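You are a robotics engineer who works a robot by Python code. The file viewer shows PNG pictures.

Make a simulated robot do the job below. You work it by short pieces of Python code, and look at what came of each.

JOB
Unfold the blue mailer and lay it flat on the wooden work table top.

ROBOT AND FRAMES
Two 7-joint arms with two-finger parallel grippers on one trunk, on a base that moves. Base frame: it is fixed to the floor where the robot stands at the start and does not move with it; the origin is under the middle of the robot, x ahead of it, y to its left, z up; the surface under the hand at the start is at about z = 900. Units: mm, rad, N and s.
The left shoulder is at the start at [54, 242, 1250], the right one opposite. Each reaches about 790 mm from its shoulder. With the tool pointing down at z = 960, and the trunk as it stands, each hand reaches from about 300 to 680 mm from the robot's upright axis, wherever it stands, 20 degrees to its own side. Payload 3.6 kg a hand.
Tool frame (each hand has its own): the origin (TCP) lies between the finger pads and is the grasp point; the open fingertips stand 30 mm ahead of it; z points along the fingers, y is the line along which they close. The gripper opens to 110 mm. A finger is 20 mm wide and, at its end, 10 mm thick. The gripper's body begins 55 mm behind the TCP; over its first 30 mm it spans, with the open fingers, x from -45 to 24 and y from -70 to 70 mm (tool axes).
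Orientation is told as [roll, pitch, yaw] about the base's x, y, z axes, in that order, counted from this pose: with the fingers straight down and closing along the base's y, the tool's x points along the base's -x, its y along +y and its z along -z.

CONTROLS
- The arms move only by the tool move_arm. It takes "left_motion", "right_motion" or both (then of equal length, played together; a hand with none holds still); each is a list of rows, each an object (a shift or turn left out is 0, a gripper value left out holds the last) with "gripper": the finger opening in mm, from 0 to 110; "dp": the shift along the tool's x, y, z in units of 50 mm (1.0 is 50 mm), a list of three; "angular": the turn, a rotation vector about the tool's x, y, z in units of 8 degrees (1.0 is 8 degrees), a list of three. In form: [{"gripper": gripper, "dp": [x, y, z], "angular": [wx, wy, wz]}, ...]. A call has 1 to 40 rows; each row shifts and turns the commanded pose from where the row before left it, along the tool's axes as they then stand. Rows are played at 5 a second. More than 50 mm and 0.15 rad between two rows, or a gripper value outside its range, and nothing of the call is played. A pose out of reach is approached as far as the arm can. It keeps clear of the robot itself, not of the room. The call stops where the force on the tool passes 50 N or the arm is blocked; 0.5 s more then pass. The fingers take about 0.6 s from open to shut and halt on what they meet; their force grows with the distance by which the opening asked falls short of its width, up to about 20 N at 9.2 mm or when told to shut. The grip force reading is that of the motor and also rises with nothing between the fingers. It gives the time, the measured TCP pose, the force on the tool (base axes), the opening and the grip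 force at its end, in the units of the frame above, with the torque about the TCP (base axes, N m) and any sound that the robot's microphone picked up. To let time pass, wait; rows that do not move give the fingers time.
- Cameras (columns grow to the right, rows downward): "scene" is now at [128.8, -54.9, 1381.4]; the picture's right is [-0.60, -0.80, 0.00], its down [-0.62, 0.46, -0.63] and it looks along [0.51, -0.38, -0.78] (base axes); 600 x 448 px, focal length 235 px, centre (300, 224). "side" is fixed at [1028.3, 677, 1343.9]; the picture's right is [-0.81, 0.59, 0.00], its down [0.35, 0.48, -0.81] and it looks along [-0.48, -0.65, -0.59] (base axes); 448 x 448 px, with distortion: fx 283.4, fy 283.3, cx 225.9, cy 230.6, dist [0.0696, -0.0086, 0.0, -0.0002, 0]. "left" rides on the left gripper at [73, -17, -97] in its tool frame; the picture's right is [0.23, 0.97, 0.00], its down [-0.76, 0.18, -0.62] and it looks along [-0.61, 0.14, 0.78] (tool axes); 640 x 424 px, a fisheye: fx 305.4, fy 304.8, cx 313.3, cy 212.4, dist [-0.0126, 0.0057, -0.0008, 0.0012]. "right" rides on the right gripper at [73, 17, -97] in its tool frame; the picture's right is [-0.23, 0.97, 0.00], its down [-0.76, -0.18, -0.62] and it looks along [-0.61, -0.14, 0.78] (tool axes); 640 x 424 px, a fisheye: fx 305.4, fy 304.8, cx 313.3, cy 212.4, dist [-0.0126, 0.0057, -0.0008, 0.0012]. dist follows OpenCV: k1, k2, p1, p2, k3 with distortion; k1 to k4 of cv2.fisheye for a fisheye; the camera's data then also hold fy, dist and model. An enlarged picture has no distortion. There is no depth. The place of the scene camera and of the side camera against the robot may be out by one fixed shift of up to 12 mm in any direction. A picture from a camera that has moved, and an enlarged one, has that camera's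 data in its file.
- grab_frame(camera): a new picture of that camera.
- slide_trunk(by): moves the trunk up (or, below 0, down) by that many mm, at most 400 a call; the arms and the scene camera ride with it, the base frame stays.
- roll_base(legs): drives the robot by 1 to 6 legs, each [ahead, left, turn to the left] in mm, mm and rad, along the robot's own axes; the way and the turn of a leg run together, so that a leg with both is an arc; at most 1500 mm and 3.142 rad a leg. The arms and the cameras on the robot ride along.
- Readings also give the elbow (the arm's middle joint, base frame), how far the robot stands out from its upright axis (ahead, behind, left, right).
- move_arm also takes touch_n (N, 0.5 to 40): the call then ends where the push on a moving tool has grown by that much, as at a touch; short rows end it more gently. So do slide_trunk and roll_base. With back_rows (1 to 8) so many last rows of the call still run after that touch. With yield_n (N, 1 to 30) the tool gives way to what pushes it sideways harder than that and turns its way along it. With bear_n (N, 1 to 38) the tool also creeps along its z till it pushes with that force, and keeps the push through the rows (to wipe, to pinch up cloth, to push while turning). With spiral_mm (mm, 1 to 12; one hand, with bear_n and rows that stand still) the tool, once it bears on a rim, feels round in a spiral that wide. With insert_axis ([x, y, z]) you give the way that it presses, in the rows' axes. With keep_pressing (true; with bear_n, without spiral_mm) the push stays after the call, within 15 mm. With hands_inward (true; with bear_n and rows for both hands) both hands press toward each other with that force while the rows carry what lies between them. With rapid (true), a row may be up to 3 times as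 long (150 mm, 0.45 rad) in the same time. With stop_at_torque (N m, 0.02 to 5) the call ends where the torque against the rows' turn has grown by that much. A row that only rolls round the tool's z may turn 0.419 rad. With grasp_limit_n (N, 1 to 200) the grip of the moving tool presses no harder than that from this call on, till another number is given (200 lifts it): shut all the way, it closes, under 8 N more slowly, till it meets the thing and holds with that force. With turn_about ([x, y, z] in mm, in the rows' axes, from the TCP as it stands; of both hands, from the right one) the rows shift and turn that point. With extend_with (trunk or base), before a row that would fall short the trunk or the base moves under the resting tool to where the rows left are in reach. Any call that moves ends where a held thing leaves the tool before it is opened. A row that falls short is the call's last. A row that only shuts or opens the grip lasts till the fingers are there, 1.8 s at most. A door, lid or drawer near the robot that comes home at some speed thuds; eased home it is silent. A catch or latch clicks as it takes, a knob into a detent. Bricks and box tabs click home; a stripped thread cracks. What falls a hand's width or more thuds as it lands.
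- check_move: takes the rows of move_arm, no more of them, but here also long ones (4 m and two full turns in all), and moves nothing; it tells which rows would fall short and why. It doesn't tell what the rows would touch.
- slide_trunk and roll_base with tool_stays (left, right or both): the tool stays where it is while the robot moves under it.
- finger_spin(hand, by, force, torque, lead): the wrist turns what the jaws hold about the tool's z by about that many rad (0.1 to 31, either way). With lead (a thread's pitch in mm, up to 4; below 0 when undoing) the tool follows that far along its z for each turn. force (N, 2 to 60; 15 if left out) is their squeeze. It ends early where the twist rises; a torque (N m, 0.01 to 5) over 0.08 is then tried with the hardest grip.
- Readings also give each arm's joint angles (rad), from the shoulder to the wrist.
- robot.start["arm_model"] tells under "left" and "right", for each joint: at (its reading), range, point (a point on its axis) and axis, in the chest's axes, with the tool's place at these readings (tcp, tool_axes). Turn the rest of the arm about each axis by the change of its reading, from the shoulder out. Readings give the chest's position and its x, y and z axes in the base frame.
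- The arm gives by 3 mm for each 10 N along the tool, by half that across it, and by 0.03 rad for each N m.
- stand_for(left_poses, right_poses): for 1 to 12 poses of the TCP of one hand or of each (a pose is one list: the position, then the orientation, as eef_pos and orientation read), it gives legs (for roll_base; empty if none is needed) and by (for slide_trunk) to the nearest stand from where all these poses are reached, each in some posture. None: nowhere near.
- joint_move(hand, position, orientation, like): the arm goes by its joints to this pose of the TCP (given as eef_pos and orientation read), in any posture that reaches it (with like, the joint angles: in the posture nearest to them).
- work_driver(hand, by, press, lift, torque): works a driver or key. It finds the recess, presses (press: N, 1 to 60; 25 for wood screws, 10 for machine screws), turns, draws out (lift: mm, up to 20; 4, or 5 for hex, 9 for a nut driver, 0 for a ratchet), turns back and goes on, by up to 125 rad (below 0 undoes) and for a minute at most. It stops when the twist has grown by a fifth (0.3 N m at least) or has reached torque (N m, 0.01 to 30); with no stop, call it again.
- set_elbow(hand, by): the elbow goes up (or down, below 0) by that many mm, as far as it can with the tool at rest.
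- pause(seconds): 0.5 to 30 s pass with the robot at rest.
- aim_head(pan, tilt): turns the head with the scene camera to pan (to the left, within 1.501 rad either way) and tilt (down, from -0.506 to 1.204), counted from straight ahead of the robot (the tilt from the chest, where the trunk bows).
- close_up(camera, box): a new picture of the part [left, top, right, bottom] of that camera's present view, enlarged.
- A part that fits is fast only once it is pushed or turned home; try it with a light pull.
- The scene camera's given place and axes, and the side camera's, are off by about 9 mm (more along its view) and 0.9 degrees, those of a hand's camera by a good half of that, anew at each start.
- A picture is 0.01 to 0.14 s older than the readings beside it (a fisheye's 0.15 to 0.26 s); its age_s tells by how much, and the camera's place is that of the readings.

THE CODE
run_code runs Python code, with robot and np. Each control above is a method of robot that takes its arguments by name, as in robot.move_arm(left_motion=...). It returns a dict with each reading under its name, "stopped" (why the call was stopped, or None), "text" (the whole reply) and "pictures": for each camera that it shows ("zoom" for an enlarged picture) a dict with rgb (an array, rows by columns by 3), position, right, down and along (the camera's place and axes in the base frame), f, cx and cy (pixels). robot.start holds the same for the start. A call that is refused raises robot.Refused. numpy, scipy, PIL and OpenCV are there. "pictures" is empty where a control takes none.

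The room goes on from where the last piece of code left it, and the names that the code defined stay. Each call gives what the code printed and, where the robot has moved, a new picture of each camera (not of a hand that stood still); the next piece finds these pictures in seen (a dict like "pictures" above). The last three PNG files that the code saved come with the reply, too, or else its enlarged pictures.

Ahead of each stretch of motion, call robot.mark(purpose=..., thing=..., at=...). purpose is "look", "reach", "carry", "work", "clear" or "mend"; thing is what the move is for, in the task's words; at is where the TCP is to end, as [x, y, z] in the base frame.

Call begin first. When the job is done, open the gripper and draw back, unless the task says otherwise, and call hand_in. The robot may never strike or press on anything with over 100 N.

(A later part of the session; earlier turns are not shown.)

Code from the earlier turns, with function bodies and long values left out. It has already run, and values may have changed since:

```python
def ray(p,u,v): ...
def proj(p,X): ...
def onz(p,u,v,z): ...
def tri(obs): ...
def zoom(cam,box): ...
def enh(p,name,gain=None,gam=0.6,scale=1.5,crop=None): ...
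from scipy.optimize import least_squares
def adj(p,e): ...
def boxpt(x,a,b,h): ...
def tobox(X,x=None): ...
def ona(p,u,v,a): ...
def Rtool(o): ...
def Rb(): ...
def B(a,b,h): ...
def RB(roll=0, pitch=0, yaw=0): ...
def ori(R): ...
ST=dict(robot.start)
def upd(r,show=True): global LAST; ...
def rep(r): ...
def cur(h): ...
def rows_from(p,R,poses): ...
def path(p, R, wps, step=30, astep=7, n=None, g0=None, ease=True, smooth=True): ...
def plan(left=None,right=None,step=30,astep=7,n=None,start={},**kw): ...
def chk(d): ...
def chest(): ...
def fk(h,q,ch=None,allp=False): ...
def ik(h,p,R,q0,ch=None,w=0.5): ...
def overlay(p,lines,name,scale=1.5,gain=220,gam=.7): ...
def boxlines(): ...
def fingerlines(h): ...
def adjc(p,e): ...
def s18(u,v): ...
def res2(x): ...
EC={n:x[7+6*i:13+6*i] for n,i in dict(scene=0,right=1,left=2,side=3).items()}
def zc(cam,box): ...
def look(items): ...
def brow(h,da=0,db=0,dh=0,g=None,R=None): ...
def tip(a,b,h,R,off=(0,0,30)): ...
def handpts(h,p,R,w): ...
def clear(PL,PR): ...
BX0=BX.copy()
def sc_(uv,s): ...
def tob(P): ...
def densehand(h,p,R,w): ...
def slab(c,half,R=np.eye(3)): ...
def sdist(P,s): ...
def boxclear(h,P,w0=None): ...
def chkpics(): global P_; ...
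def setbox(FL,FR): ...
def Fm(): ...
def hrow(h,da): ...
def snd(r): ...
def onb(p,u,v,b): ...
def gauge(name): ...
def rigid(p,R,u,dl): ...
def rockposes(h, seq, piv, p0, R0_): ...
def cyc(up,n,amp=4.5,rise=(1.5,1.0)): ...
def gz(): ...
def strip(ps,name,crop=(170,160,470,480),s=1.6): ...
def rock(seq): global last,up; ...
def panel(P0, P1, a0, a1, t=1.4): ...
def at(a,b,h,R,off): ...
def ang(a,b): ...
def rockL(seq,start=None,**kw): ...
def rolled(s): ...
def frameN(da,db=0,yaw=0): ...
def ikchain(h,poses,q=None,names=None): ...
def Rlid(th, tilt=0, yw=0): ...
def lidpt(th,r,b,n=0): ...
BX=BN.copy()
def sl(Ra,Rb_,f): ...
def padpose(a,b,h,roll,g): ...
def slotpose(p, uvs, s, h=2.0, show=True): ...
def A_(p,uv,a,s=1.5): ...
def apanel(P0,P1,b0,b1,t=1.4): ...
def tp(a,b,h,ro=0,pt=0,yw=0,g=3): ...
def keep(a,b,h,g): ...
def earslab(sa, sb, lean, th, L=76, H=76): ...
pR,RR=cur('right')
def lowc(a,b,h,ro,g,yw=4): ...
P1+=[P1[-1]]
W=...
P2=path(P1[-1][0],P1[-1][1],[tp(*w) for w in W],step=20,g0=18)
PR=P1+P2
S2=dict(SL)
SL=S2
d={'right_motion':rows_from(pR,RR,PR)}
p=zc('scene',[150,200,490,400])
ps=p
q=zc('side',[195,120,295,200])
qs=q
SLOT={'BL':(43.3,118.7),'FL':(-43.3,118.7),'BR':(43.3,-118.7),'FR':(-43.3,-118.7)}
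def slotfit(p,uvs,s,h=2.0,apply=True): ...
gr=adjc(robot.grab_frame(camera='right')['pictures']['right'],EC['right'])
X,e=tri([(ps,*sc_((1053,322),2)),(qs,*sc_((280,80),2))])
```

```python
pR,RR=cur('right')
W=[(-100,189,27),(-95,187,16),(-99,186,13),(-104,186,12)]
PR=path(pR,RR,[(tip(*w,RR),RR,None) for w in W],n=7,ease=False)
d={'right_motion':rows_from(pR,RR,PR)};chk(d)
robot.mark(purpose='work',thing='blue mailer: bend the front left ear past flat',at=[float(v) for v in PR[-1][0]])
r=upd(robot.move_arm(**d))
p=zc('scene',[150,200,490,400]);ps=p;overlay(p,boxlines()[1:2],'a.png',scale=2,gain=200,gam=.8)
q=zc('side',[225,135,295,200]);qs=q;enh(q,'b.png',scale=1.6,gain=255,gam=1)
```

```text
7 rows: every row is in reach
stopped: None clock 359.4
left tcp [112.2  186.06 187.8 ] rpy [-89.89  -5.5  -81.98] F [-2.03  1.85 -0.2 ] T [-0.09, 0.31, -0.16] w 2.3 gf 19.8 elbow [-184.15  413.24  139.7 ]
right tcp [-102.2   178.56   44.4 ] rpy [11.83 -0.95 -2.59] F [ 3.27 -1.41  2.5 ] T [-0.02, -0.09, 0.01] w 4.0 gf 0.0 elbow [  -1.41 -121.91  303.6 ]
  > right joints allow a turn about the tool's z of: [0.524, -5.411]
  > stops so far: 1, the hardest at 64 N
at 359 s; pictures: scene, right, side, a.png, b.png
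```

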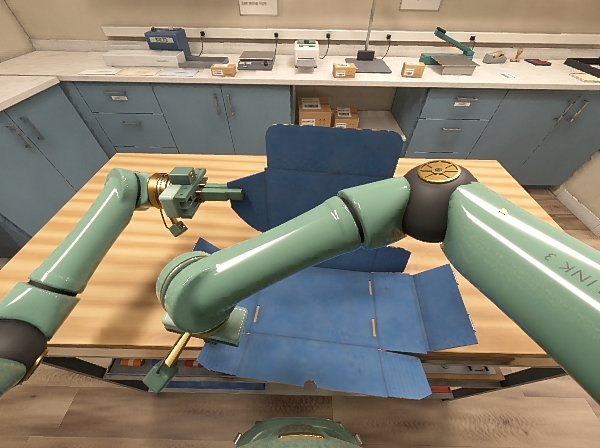

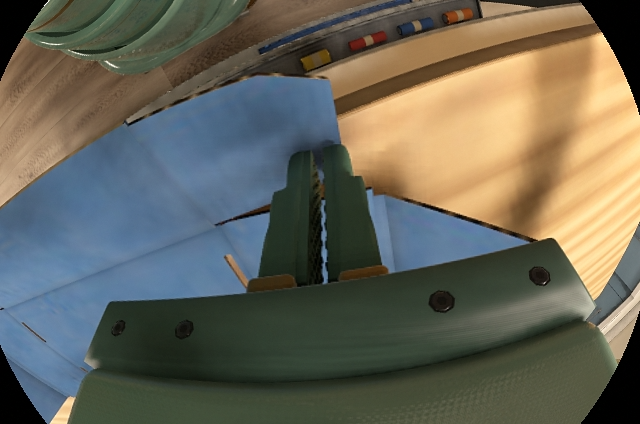

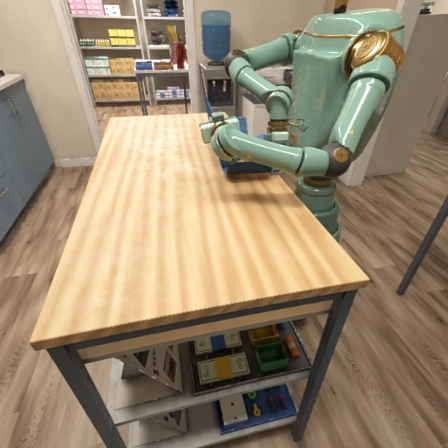

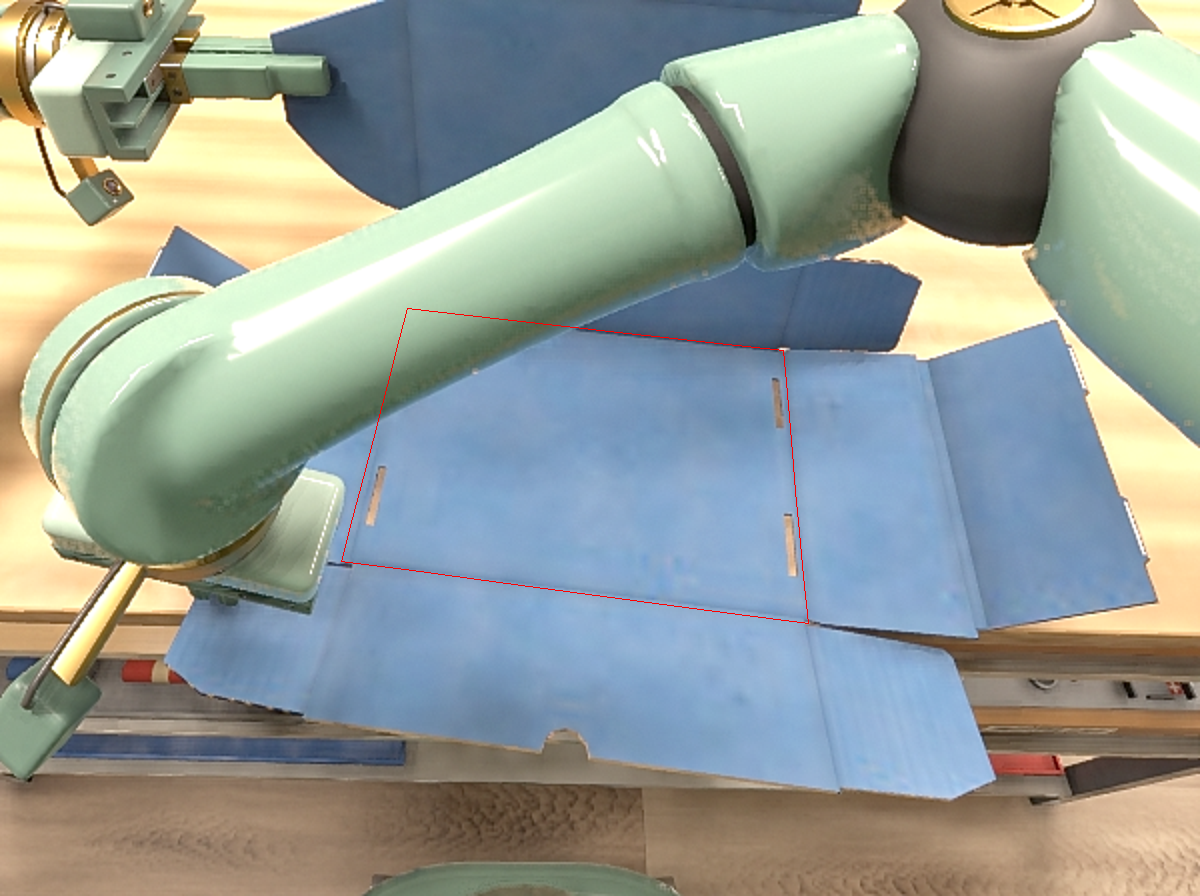

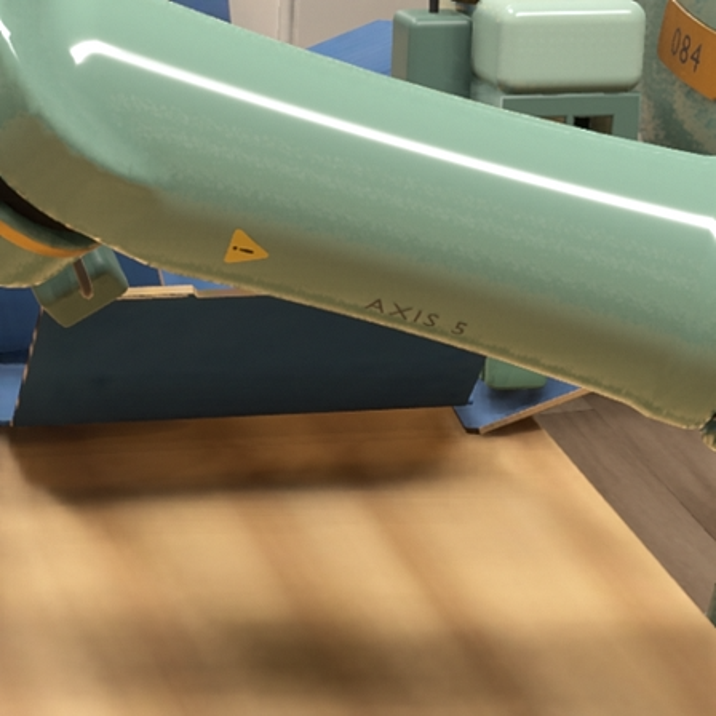

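```python
slotfit(ps,{'FL':(377,496),'BR':(778,403),'FR':(790,545)},2)
rep(LAST)
for nm,a,b in[('FL',-83,122),('FLear',-90,198),('FR',-83,-122)]: print(nm,'from table edge',tobox(B(a,b,0),BX0)[0]+205.5)
BXc=BX.copy()
cl=tobox(B(83,119,0),BX0);print('back-left corner',cl)
BN2=frameN(-124,cl[1]-119)
BX=BN2.copy();print('left tcp in new frame',tobox(cur('left')[0]))
for ro,pt in[(12,0),(12,15),(20,25),(5,25),(30,15)]:
    seq=[tp(-95,188,55,ro,pt),tp(-108,184,-8,ro,pt),tp(-110,100,60,ro,pt),tp(-135,95,-22,ro,pt)]
    print(ro,pt,robot.check_move(right_motion=rows_from(*cur('right'),seq))['text'])
    for s in seq[1::2]:
        q,e,mg=ik('right',s[0],s[1],np.array(ST['right_joint angles']));print('   ',round(e,1),round(mg,2),q)
BX=BXc.copy()
```

```text
resid [[-0.2, -0.2], [0.1, -0.3], [0.1, 0.5]]
centre in start-box frame [-110.13  -21.73    0.  ] yaw -5.4
stopped: None clock 359.4
left tcp [115.38 186.98 187.8 ] rpy [-89.89  -4.99 -81.98] F [-2.02  1.87 -0.2 ] T [-0.08, 0.31, -0.16] w 2.3 gf 19.8 elbow [-178.9   416.83  139.7 ]
right tcp [-99.08 181.42  44.4 ] rpy [11.82 -1.06 -3.09] F [ 3.26 -1.44  2.5 ] T [-0.02, -0.09, 0.01] w 4.0 gf 0.0 elbow [  -1.01 -119.95  303.6 ]
  > right joints allow a turn about the tool's z of: [0.524, -5.411]
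  > stops so far: 1, the hardest at 64 N
FL from table edge 24.127438619304968
FLear from table edge 24.253485716646708
FR from table edge 1.3472356943442776
back-left corner [-16.38  89.     0.  ]
left tcp in new frame [146.2  183.66 187.8 ]
12 0 right hand would fall short: row 3, 4 (row 3: the arm would meet the robot's body; short by 84.0 mm and 0.0 rad; the last pose is in reach with the trunk moved by 100.0 mm; with extend_with the robot looks for a place from which the rows are in reach)
    0.0 0.22 [ 1.49 -0.18 -1.91  1.82  1.59 -1.34  2.48]
    0.0 0.36 [ 1.48  0.04 -2.01  2.15  1.4  -1.36  2.64]
12 15 right hand would fall short: row 3, 4 (row 3: the arm would meet the robot's body; short by 25.0 mm and 0.0 rad; the last pose is in reach with the trunk moved by 50.0 mm; with extend_with the robot looks for a place from which the rows are in reach)
    0.0 0.29 [ 1.38 -0.11 -1.8   1.66  1.87 -1.35  2.13]
    0.0 0.51 [ 1.41  0.13 -1.91  2.    1.71 -1.25  2.22]
20 25 every row is in reach
    0.0 0.39 [ 1.24 -0.01 -1.69  1.61  1.96 -1.34  1.85]
    0.0 0.58 [ 1.27  0.26 -1.79  1.93  1.85 -1.22  1.87]
5 25 every row is in reach
    0.0 0.22 [ 1.32 -0.18 -1.74  1.43  2.15 -1.57  2.03]
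    0.0 0.48 [ 1.36  0.08 -1.85  1.81  2.03 -1.42  2.08]
30 15 right hand would fall short: row 3, 4 (row 3: the arm would meet the robot's body; short by 54.0 mm and 0.0 rad; the last pose is in reach with the trunk moved by 50.0 mm; with extend_with the robot looks for a place from which the rows are in reach)
    0.0 0.5 [ 1.29  0.1  -1.79  1.84  1.59 -1.03  1.95]
    0.0 0.4 [ 1.29  0.36 -1.89  2.12  1.42 -0.96  1.99]
at 359 s; pictures: scene, side
```

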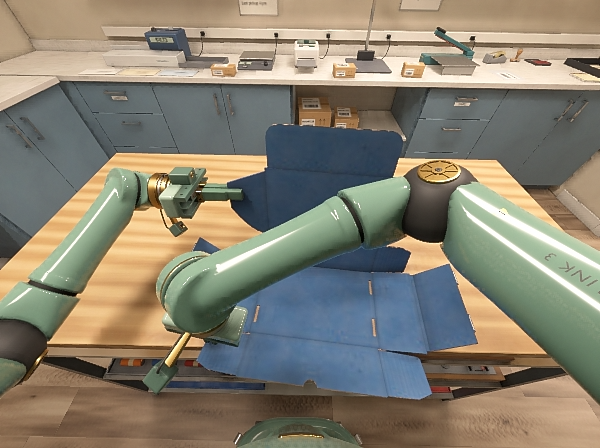

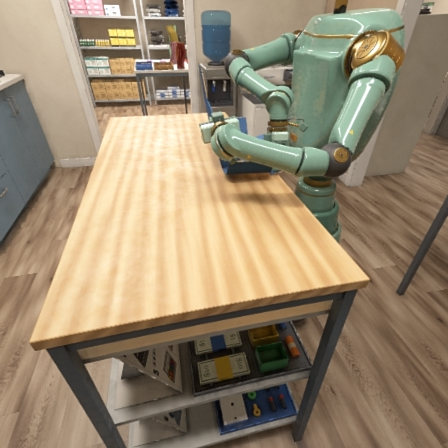

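```python
pR,RR=cur('right');pLh,RLh=cur('left')
first=[(pR+Rb()@np.array([2,0,6]),RR,3),(pR+Rb()@np.array([6,0,18]),RR,3)]
w1=(pR+Rb()@np.array([10,-2,42]),RR,3)
BX=BN2.copy()
PR=first+path(first[-1][0],RR,[w1,tp(-82,186,62,16,25)],n=7,g0=3)
pt=B(108.5,183.5,189)
PL=[(pLh,RLh,None)]*3+path(pLh,RLh,[(pt,None,None)],n=6)
print(clear(PL,PR)[:,0].round())
d={'left_motion':rows_from(pLh,RLh,PL),'right_motion':rows_from(pR,RR,PR)};chk(d)
robot.mark(purpose='work',thing='blue mailer: slide its front crease to the table edge, to bend ear and wall past flat',at=[float(v) for v in pt])
r=upd(robot.move_arm(**d))
p=zc('scene',[150,200,490,400]);ps=p;overlay(p,boxlines()[1:2],'a.png',scale=2,gain=200,gam=.8)
```

```text
[117. 112. 109. 102.  91.  78.  65.  58.  55.]
9 rows: every row is in reach
stopped: None clock 361.7
left tcp [112.07 183.38 189.8 ] rpy [-90.26   0.12 -82.51] F [-0.02  0.32 -0.1 ] T [-0.19, 0.05, 0.04] w 2.3 gf 19.7 elbow [-162.08  455.29  129.1 ]
right tcp [-70.6  178.57  87.9 ] rpy [15.83 25.52  0.07] F [-0.39  0.16  0.3 ] T [0.03, -0.02, -0.02] w 4.0 gf 0.1 elbow [   4.43 -152.94  275.5 ]
  > left joints allow a turn about the tool's z of: [3.316, -4.014]
  > right joints allow a turn about the tool's z of: [1.571, -5.411]
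  > stops so far: 1, the hardest at 64 N
at 362 s; pictures: scene, right, left, side, a.png
```

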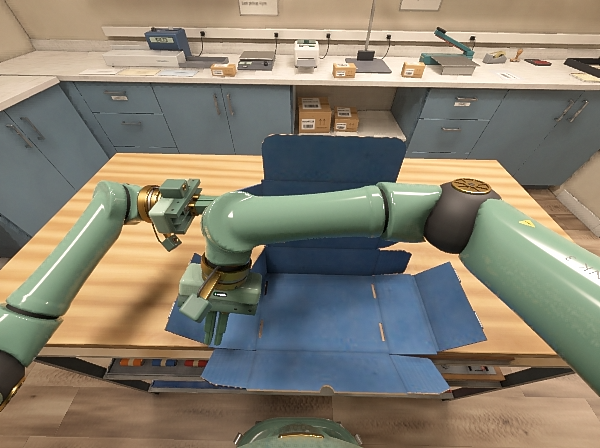

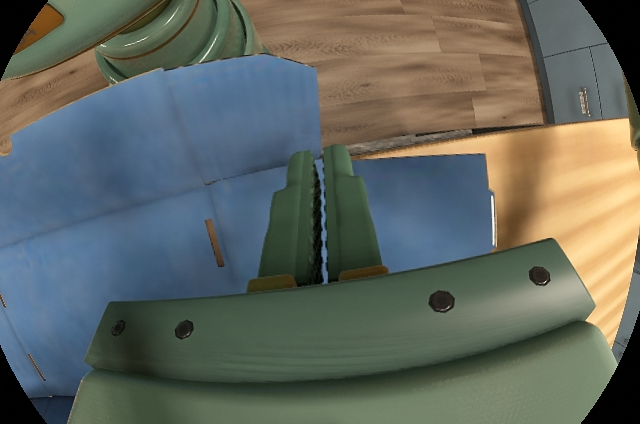

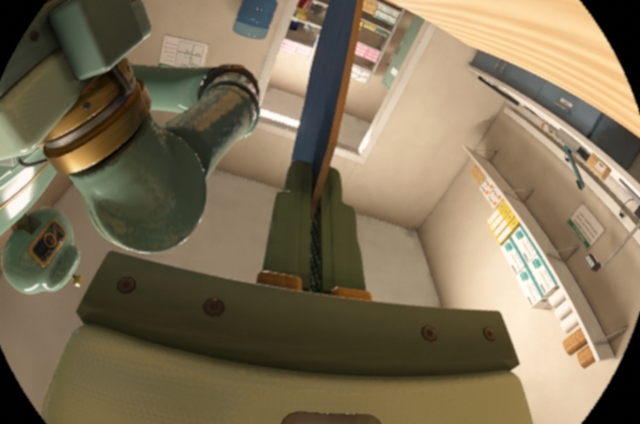

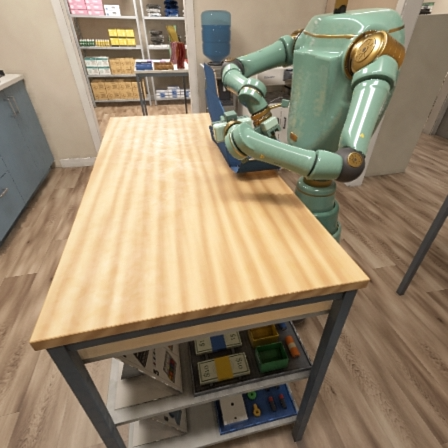

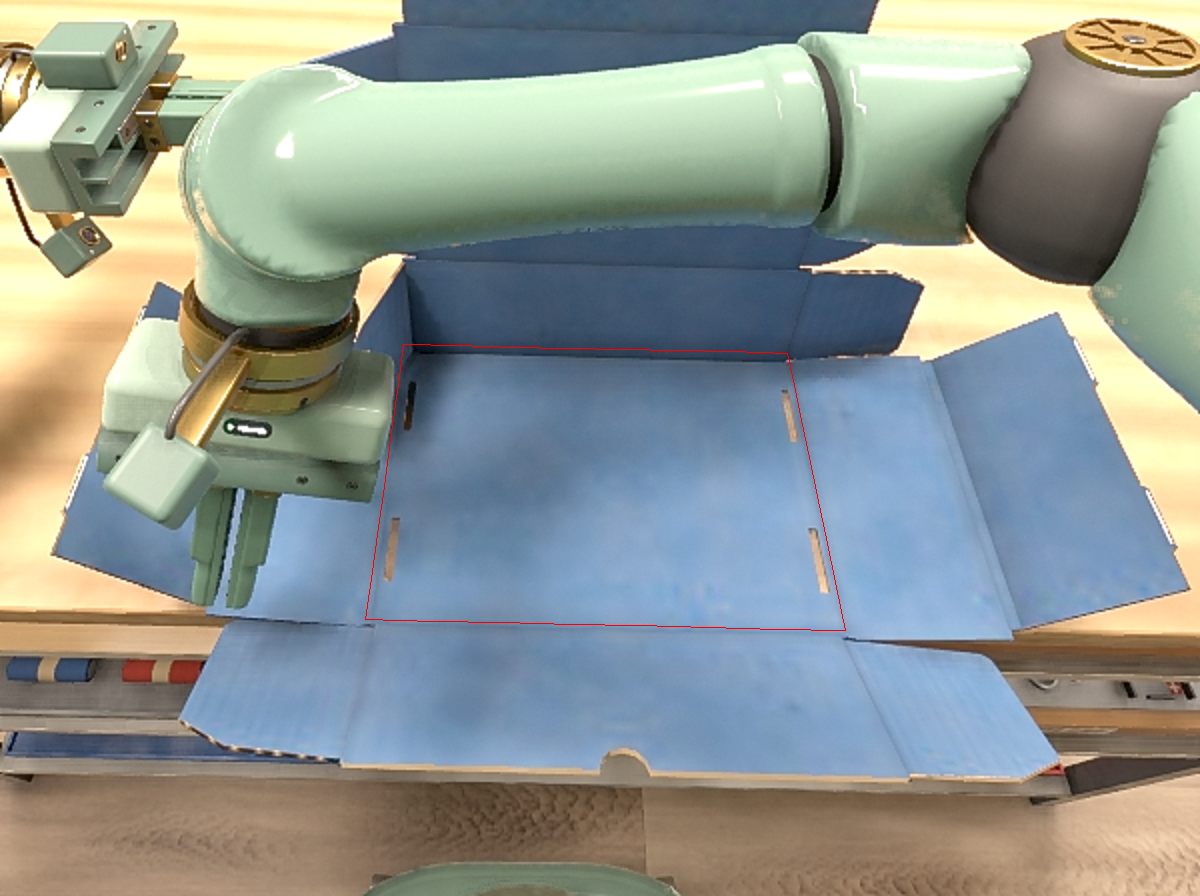

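```python
slotfit(ps,{'BL':(410,405),'FL':(392,549),'BR':(789,416),'FR':(819,560)},2)
for nm,a,b in[('FL',-83,122),('FLear',-90,198),('FR',-83,-122)]: print(nm,'from table edge',tobox(B(a,b,0),BX0)[0]+205.5)
p=zc('scene',[195,335,275,395]);pa=p;enh(p,'a.png',scale=1.6,gain=200,gam=.8)
p=zc('right',[130,30,350,200]);pb=p;enh(p,'b.png',scale=1.5,gain=200,gam=.8)
q=zc('side',[250,150,295,180]);qs=q;enh(q,'c.png',scale=1.6,gain=255,gam=1)
def onsphere(p,uv,s,c,r,far=False):
    o,dv=ray(p,*sc_(uv,s));dv=dv/np.linalg.norm(dv);m=o-c;b_=m@dv;disc=b_*b_-m@m+r*r
    t=-b_+(1 if far else -1)*np.sqrt(max(disc,0));return tobox(o+t*dv)
print('wall top L',onb(ps,*sc_((342,765),2),122),'R',onb(ps,*sc_((909,777),2),-122))
```

```text
resid [[0.3, 0.1], [-0.0, -0.2], [-0.4, 0.6], [0.2, -0.6]]
centre in start-box frame [-128.83  -30.9     0.  ] yaw -0.2
FL from table edge -5.869582938135068
FLear from table edge -12.583488253103525
FR from table edge -6.787938273540561
wall top L [-147.12  122.     41.32] R [-146.8  -122.     53.63]
at 362 s; pictures: a.png, b.png, c.png
```

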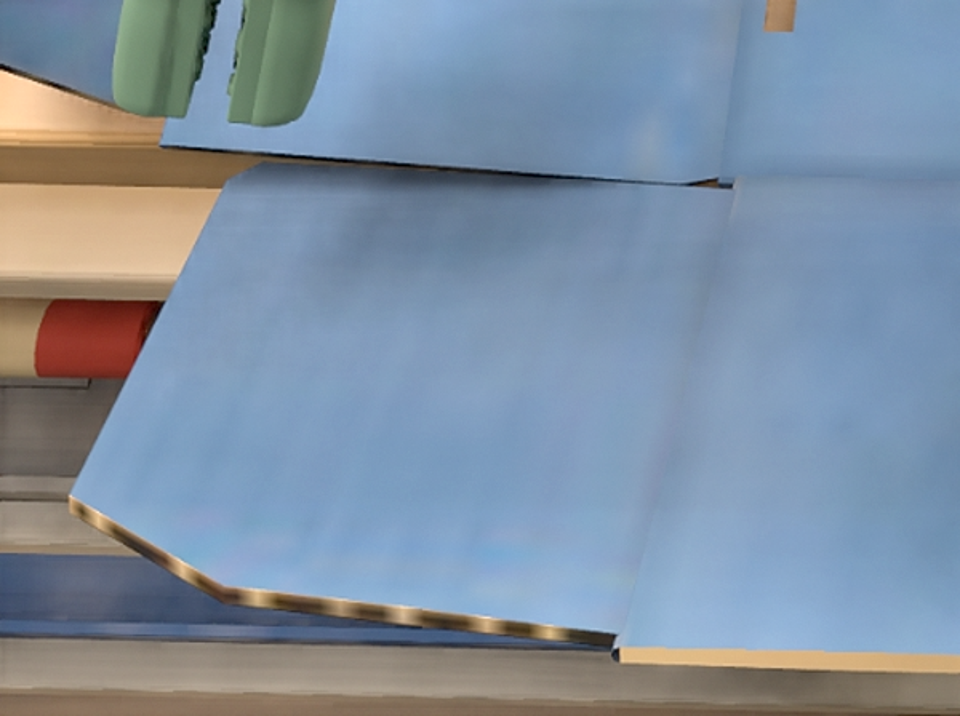

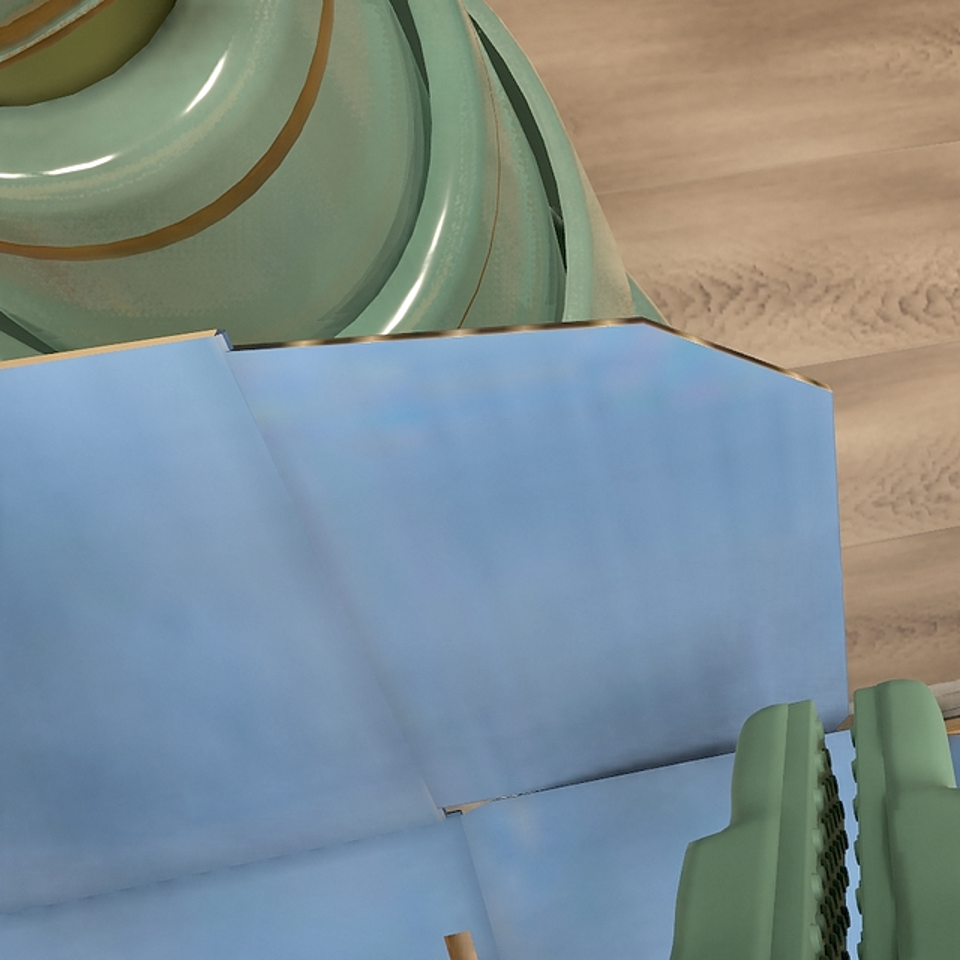

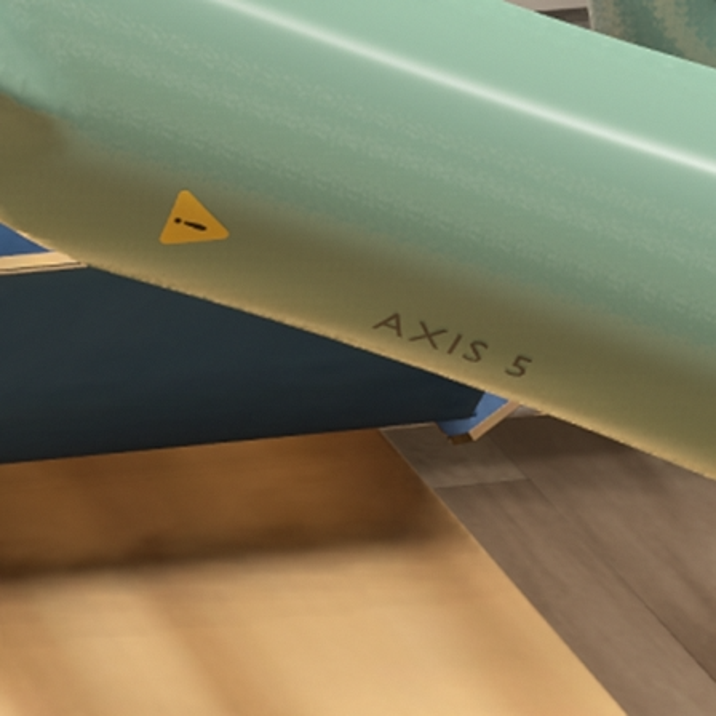

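```python
pts={}
for nm,u1,u2 in[('walltop',(620,649),(215,336)),('eartop',(616,635),(231,350)),('chamfer',(228,590),(642,323)),('tiptop',(70,496),(831,392)),('tipbot',(224,183),(848,720)),('hingebot',(733,187),(445,808))]:
    X,e=tri([(pa,*sc_(u1,1.6)),(pb,*sc_(u2,1.5))]);pts[nm]=tobox(X);print(nm,pts[nm],e)
hv=pts['eartop']-pts['hingebot'];print('beta',np.degrees(np.arctan2(hv[2],-hv[0])),np.linalg.norm(hv));hv/=np.linalg.norm(hv)
nn=np.array([hv[2],0,-hv[0]])
for k in('chamfer','tiptop','tipbot'):
    v=pts[k]-pts['hingebot'];print(k,'z',(v@hv).round(1),'r',np.hypot(v[1],v@nn).round(1),'eps',np.degrees(np.arctan2(v@nn,v[1])).round(1))
```

```text
walltop [-146.38  119.71   47.36] [1.63 1.63]
eartop [-144.86  120.74   46.31] [1.53 1.53]
chamfer [-141.51  173.     43.03] [1.02 1.02]
tiptop [-130.76  199.39   35.54] [0.96 0.96]
tipbot [-81.87 201.45  -4.97] [2.01 2.01]
hingebot [-81.25 121.61  -0.27] [1.44 1.44]
beta 36.21307308064807 78.8452335117114
chamfer z 73.6 r 51.4 eps -0.7
tiptop z 60.2 r 77.8 eps -0.3
tipbot z -3.2 r 80.0 eps -3.0
at 362 s; pictures: none, as the robot has not moved
```

```python
p=zc('scene',[380,340,460,400]);pr_=p;enh(p,'a.png',scale=1.6,gain=200,gam=.8)
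def earpt(sb,beta,eps,r,z,sa=-1):
    b=np.radians(beta);t=np.radians(eps);hv=np.array([sa*np.cos(b),0,np.sin(b)]);nn=np.array([-sa*np.sin(b),0,np.cos(b)])
    return B(*(np.array([sa*81.5,sb*121.5,2.7])+z*hv+r*(np.sin(t)*nn+np.cos(t)*np.array([0,sb,0]))))
def earplane(p,uv,s,sb,beta,eps):
    o=earpt(sb,beta,eps,0,0);u=earpt(sb,beta,eps,1,0)-o;v=earpt(sb,beta,eps,0,1)-o;c,dv=ray(p,*sc_(uv,s));n=np.cross(u,v);X=c+dv*((o-c)@n)/(dv@n)
    return np.array([(X-o)@u,(X-o)@v]).round(1)
print('right',[earplane(ps,uv,2,-1,36,-6) for uv in[(909,775),(1020,777),(1058,757),(992,660),(980,653),(846,641)]])
for e in(0,8,16): print('left',e,[earplane(pa,uv,1.6,1,36,e) for uv in[(616,635),(228,590),(70,496),(224,183),(262,162),(733,187)]])
for e in(0,8,16): print('left hand cam',e,[earplane(pb,uv,1.5,1,36,e) for uv in[(231,350),(642,323),(831,392),(848,720),(445,808)]])
q=zc('side',[270,160,290,175]);enh(q,'c.png',scale=1.6,gain=255,gam=1)
```

```text
right [array([ 2.5, 79. ]), array([54.4, 73.4]), array([79.4, 60.3]), array([79.5,  3.5]), array([75.3, -0.6]), array([2.8, 2.3])]
left 0 [array([-0.3, 80.1]), array([51.3, 75.3]), array([77.6, 61.8]), array([78.3,  4.7]), array([74. ,  0.1]), array([0. , 2.6])]
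left 8 [array([-0.2, 80. ]), array([49. , 81.6]), array([73.4, 71.7]), array([73.9, 16.6]), array([70.1, 11.5]), array([0. , 2.6])]
left 16 [array([-0.2, 80. ]), array([47.8, 87.6]), array([70.9, 80.8]), array([71.4, 27.4]), array([67.8, 21.9]), array([0. , 2.6])]
left hand cam 0 [array([-1.5, 76.4]), array([50.4, 72.6]), array([76.4, 59.8]), array([76.8, -0.6]), array([-0.2, -1.8])]
left hand cam 8 [array([-1.6, 76.3]), array([50.3, 74.7]), array([74.6, 63.8]), array([74.9,  7.6]), array([-0.2, -1.8])]
left hand cam 16 [array([-1.7, 76.3]), array([51.3, 76.9]), array([74.2, 67.7]), array([74.6, 15.5]), array([-0.2, -1.8])]
at 362 s; pictures: a.png, c.png
```

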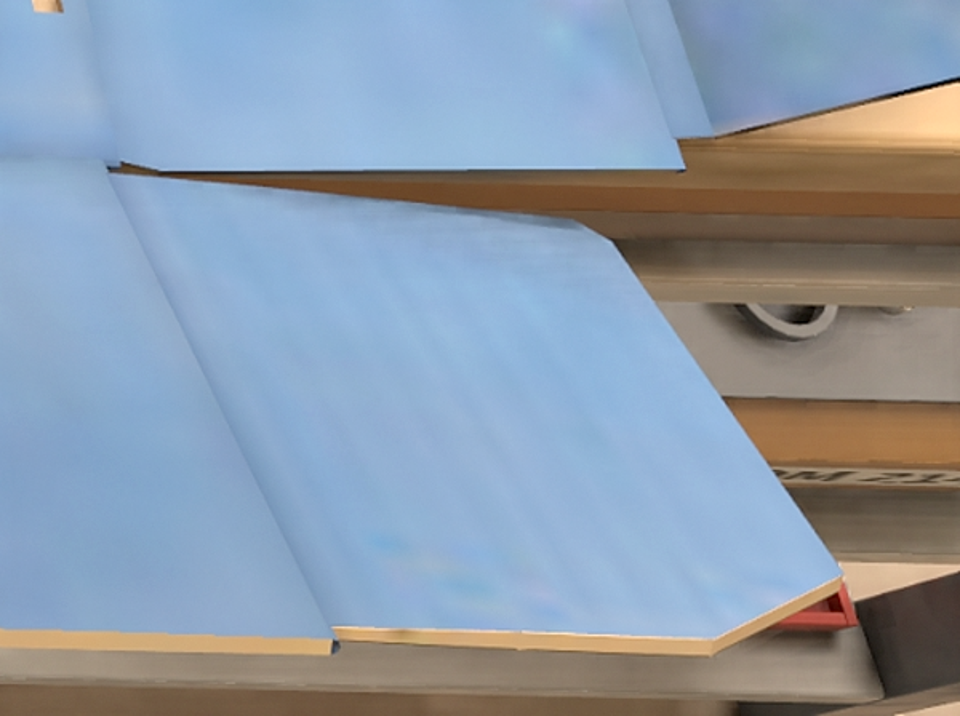

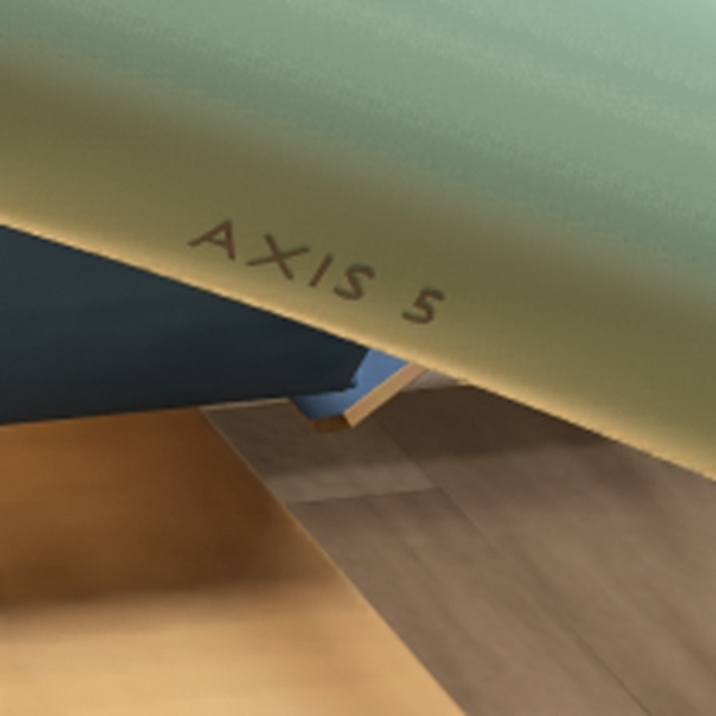

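```python
pR,RR=cur('right')
W=[(-92,187,36,16,25),(-97,187,18,16,25),(-103,186,6,16,25),(-109,186,-5,16,25)]
PR=path(pR,RR,[tp(*w) for w in W],step=13,g0=3)
d={'right_motion':rows_from(pR,RR,PR)};chk(d)
SL={'table':slab((200,0,-25),(277,700,25)),'lout':panel((126,2),(208,14),-83,83),'lin':panel((210,14),(267,76),-79,79),'lbear':earslab(1,1,8,72),'lid':apanel((82,2),(127,320),-192,188)}
boxclear('right',PR)
robot.mark(purpose='work',thing='blue mailer: bend the front left ear past flat over the table edge',at=[float(v) for v in PR[-1][0]])
r=upd(robot.move_arm(**d))
p=zc('scene',[150,200,490,400]);ps=p;overlay(p,boxlines()[1:2],'a.png',scale=2,gain=200,gam=.8)
p=zc('scene',[195,335,275,395]);pa=p;enh(p,'b.png',scale=1.6,gain=200,gam=.8)
```

```text
7 rows: every row is in reach
right lbear 32 | lin 29 | lout 17 | lout 5 | lout 5 | lout 5 | lout 5
stopped: None clock 363.4
left tcp [116.43 184.7  189.6 ] rpy [-90.28   0.02 -82.51] F [ 0.03  0.45 -1.4 ] T [-0.18, 0.04, 0.02] w 2.3 gf 20.0 elbow [-156.03  453.79  129.2 ]
right tcp [-94.52 179.62  20.9 ] rpy [15.54 24.76  0.26] F [-0.8  0.1  0. ] T [0.03, -0.01, 0.0] w 4.0 gf 0.1 elbow [  -5.8  -153.29  228.1 ]
  > right joints allow a turn about the tool's z of: [1.745, -5.061]
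  > stops so far: 1, the hardest at 64 N
at 363 s; pictures: scene, right, side, a.png, b.png
```

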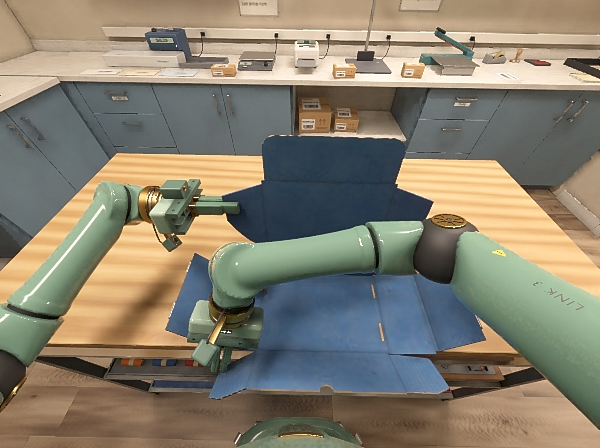

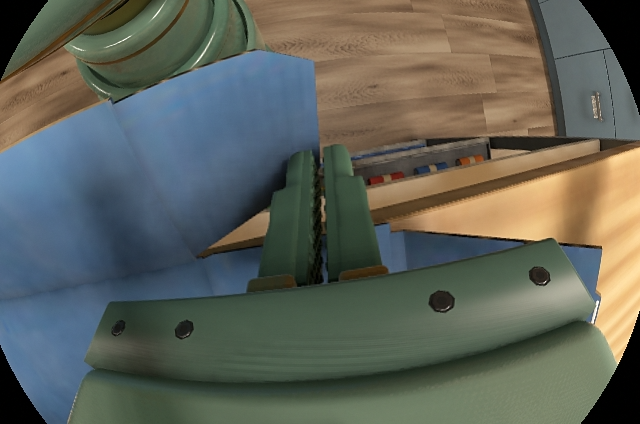

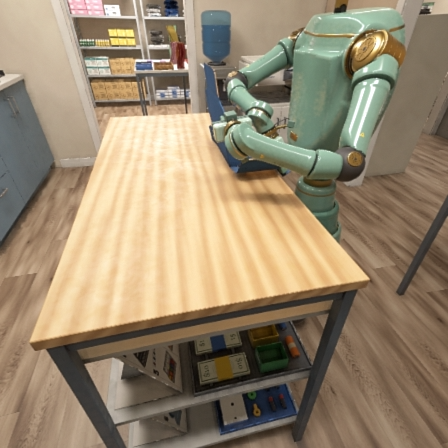

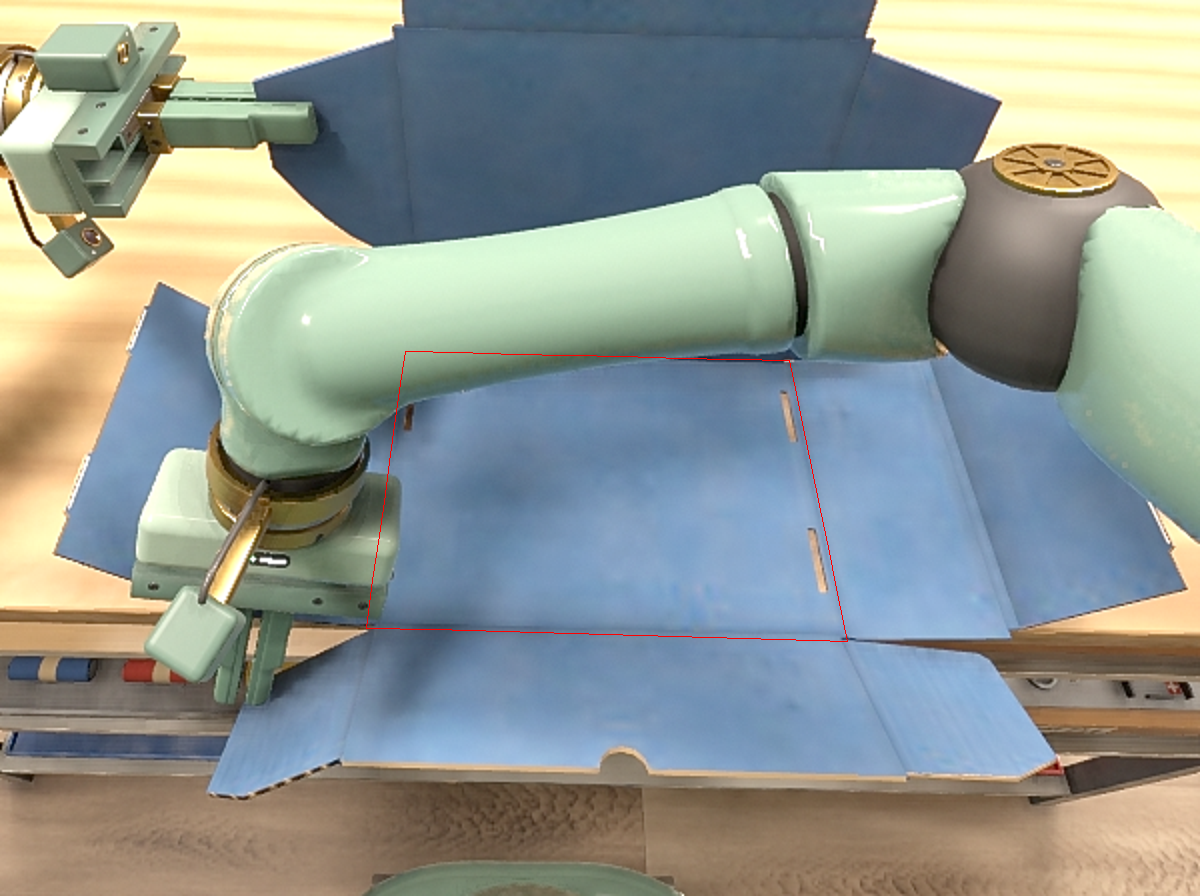

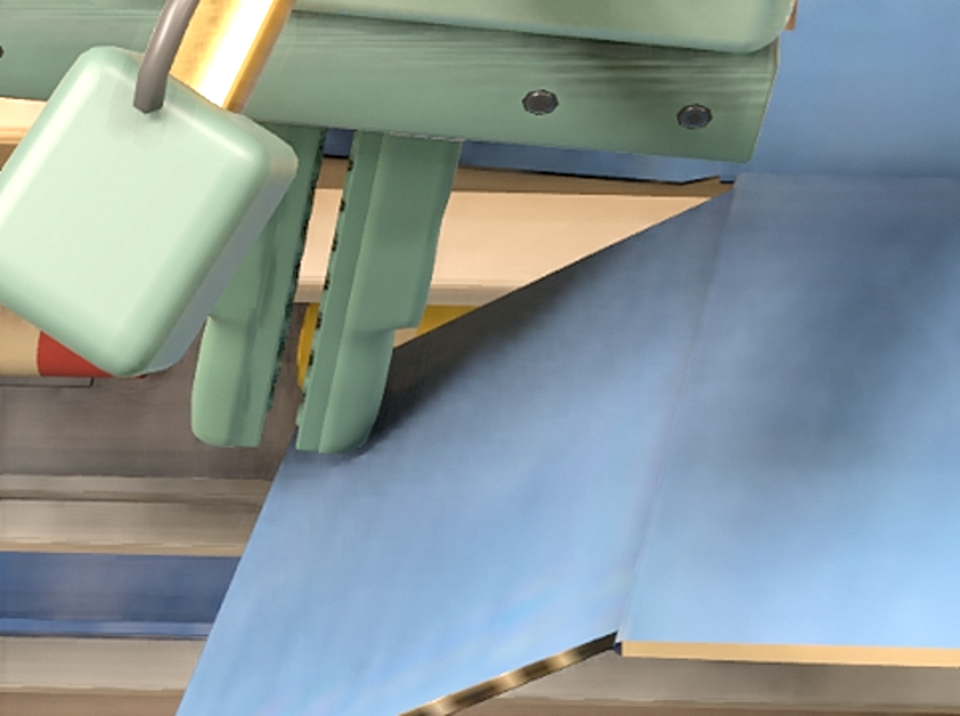

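```python
def fiteps(p,uvs,s,sb,beta,sa=-1):
    M={'chamfer':(52,74),'tiptop':(78,60.5),'tipbot':(78.5,4)}
    f=lambda e:np.concatenate([proj(p,np.array([earpt(sb,beta,e[0],*M[k],sa)]))[0]-sc_(uv,s) for k,uv in uvs.items()])
    s_=least_squares(f,[0.]);return s_.x.round(1),s_.fun.round(1)
print('left',fiteps(ps,{'chamfer':(243,794),'tiptop':(208,792)},2,1,36))
print('right',fiteps(ps,{'chamfer':(1020,777),'tiptop':(1058,757),'tipbot':(992,660)},2,-1,36))
def wallgap(pose,beta):
    b=np.radians(beta);nn=np.array([np.sin(b),0,np.cos(b)]);X=tob(densehand('right',*pose))-[-81.5,0,2.7];return (X@nn).min()
for beta in(36,20,0,-17):
    b=np.radians(beta);a0=-81.5-52*np.cos(b)
    hs=np.arange(-40,70,.5);g=[abs(wallgap(tp(a0,96,h,16,25),beta)+1) for h in hs];print(beta,round(a0),hs[np.argmin(g)])
```

```text
left (array([-31.]), array([ 1.9, -0.4,  1.5, -1.9]))
right (array([-5.6]), array([-3.5, -0.6, -2.6, -1. , -1.7, -0.5]))
36 -124 37.5
20 -130 23.5
0 -134 9.0
-17 -131 -3.5
at 363 s; pictures: none, as the robot has not moved
```

```python
pR,RR=cur('right')
W=[(-101,180,26,16,25),(-108,142,47,17,25),(-120,106,47,18,25),(-127,97,30,18,25),(-133,96,11,18,25),(-132,96,-4,18,25)]
PR=path(pR,RR,[tp(*w) for w in W],step=17,g0=3)
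d={'right_motion':rows_from(pR,RR,PR)};chk(d);boxclear('right',PR)
robot.mark(purpose='work',thing='blue mailer: fold the front wall down and past flat over the table edge',at=[float(v) for v in PR[-1][0]])
r=upd(robot.move_arm(**d))
p=zc('scene',[150,220,490,420]);ps=p;overlay(p,boxlines()[1:2],'a.png',scale=2,gain=200,gam=.8)
q=zc('side',[235,125,305,195]);qs=q;enh(q,'b.png',scale=1.6,gain=255,gam=1)
```

```text
12 rows: right hand would fall short: row 10 (row 10: the arm would meet the robot's body; short by 15.0 mm and 0.0 rad; another posture of the arm reaches the last pose; with extend_with the robot looks for a place from which the rows are in reach)
right lout 5 | lout 9 | lout 14 | lout 25 | lout 36 | lout 40 | lout 46 | lout 52 | table 47 | table 45 | table 39 | table 35
stopped: None clock 365.6
left tcp [116.16 184.58 189.9 ] rpy [-90.19  -0.09 -82.45] F [-0.07 -0.35 -0.5 ] T [-0.2, 0.1, 0.03] w 2.3 gf 20.0 elbow [-156.03  453.79  129.2 ]
right tcp [-115.22   87.29   51.4 ] rpy [18.45 25.17 -0.45] F [-0.23  1.31  2.8 ] T [0.04, 0.01, 0.01] w 3.7 gf 0.0 elbow [  -1.12 -254.33  247.  ]
  > right hand out of reach, approached as far as the arm can: row 10 (row 10: the arm would meet the robot's body; short by 12.0 mm and 0.0 rad)
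  > right joints allow a turn about the tool's z of: [1.92, 0.0]
  > stops so far: 1, the hardest at 64 N
at 366 s; pictures: scene, right, side, a.png, b.png
```

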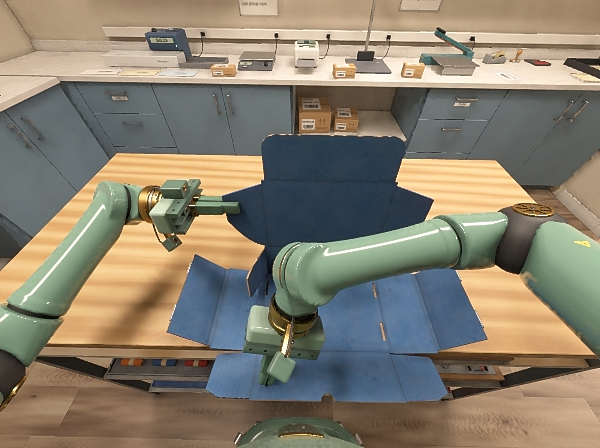

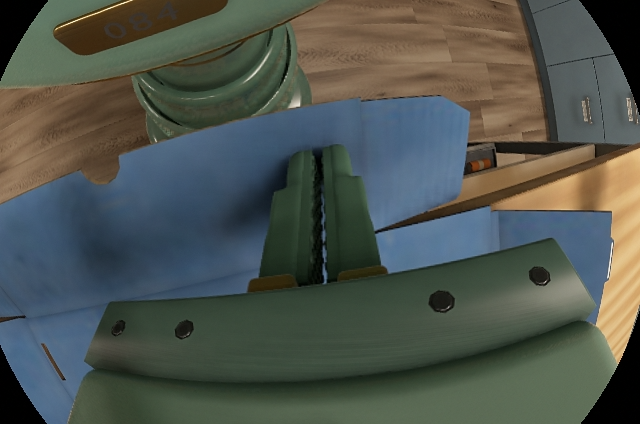

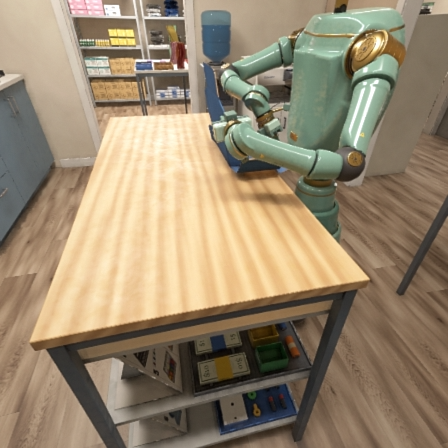

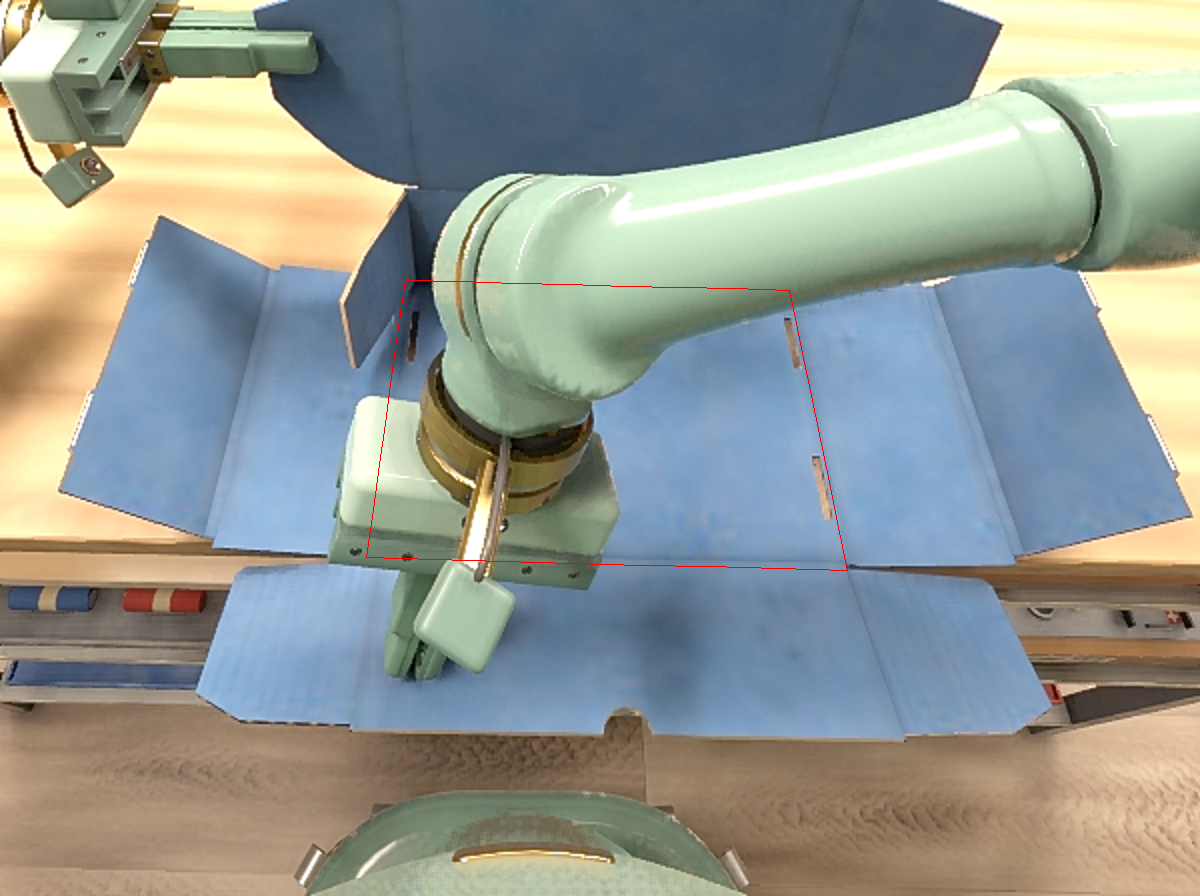

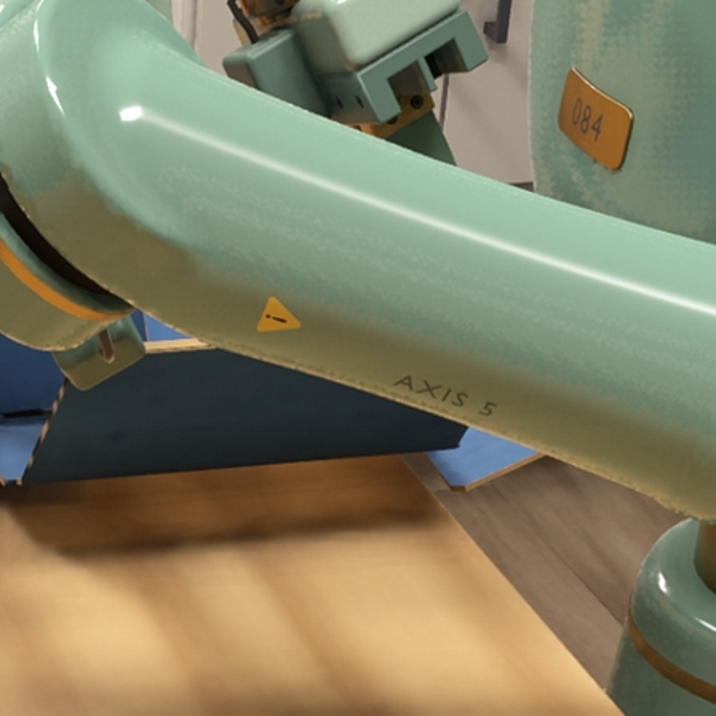

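```python
pR,RR=cur('right');print('tip now',tobox(pR+30*RR[:,2]))
for beta in(20,0,-17):
    b=np.radians(beta);a0=-81.5-50*np.cos(b)
    hs=np.arange(-40,70,.5);g=[abs(wallgap(tp(a0,96,h,16,37),beta)+1) for h in hs];print(beta,round(a0),hs[np.argmin(g)])
W=[(-128,96,19,17,32),(-131,96,8,16,37),(-130,96,-3.5,16,37)]
PR=path(pR,RR,[tp(*w) for w in W],n=5,g0=3,ease=False)
d={'right_motion':rows_from(pR,RR,PR)};t=robot.check_move(**d)['text'];print(t);boxclear('right',PR)
assert 'every row' in t
r=upd(robot.move_arm(**d))
p=zc('scene',[150,220,490,420]);ps=p;overlay(p,boxlines()[1:2],'a.png',scale=2,gain=200,gam=.8)
q=zc('side',[235,125,305,195]);qs=q;enh(q,'b.png',scale=1.6,gain=255,gam=1)
```

```text
tip now [-127.98   95.89   25.65]
20 -128 25.0
0 -132 10.5
-17 -129 -1.5
every row is in reach
right lout 44 | table 42 | table 40 | table 35 | table 27
stopped: None clock 367.1
left tcp [116.38 184.57 189.7 ] rpy [-90.04   0.03 -82.33] F [-0.18 -1.38  0.2 ] T [-0.11, 0.11, -0.01] w 2.3 gf 20.0 elbow [-157.7   454.39  127.4 ]
right tcp [-114.87   89.29   22.2 ] rpy [16.2  36.64  0.05] F [0.55 0.23 1.8 ] T [0.03, -0.05, -0.02] w 3.5 gf 0.1 elbow [  -9.72 -237.56  220.  ]
  > right joints allow a turn about the tool's z of: [1.92, -5.411]
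  > stops so far: 1, the hardest at 64 N
at 367 s; pictures: scene, right, side, a.png, b.png
```

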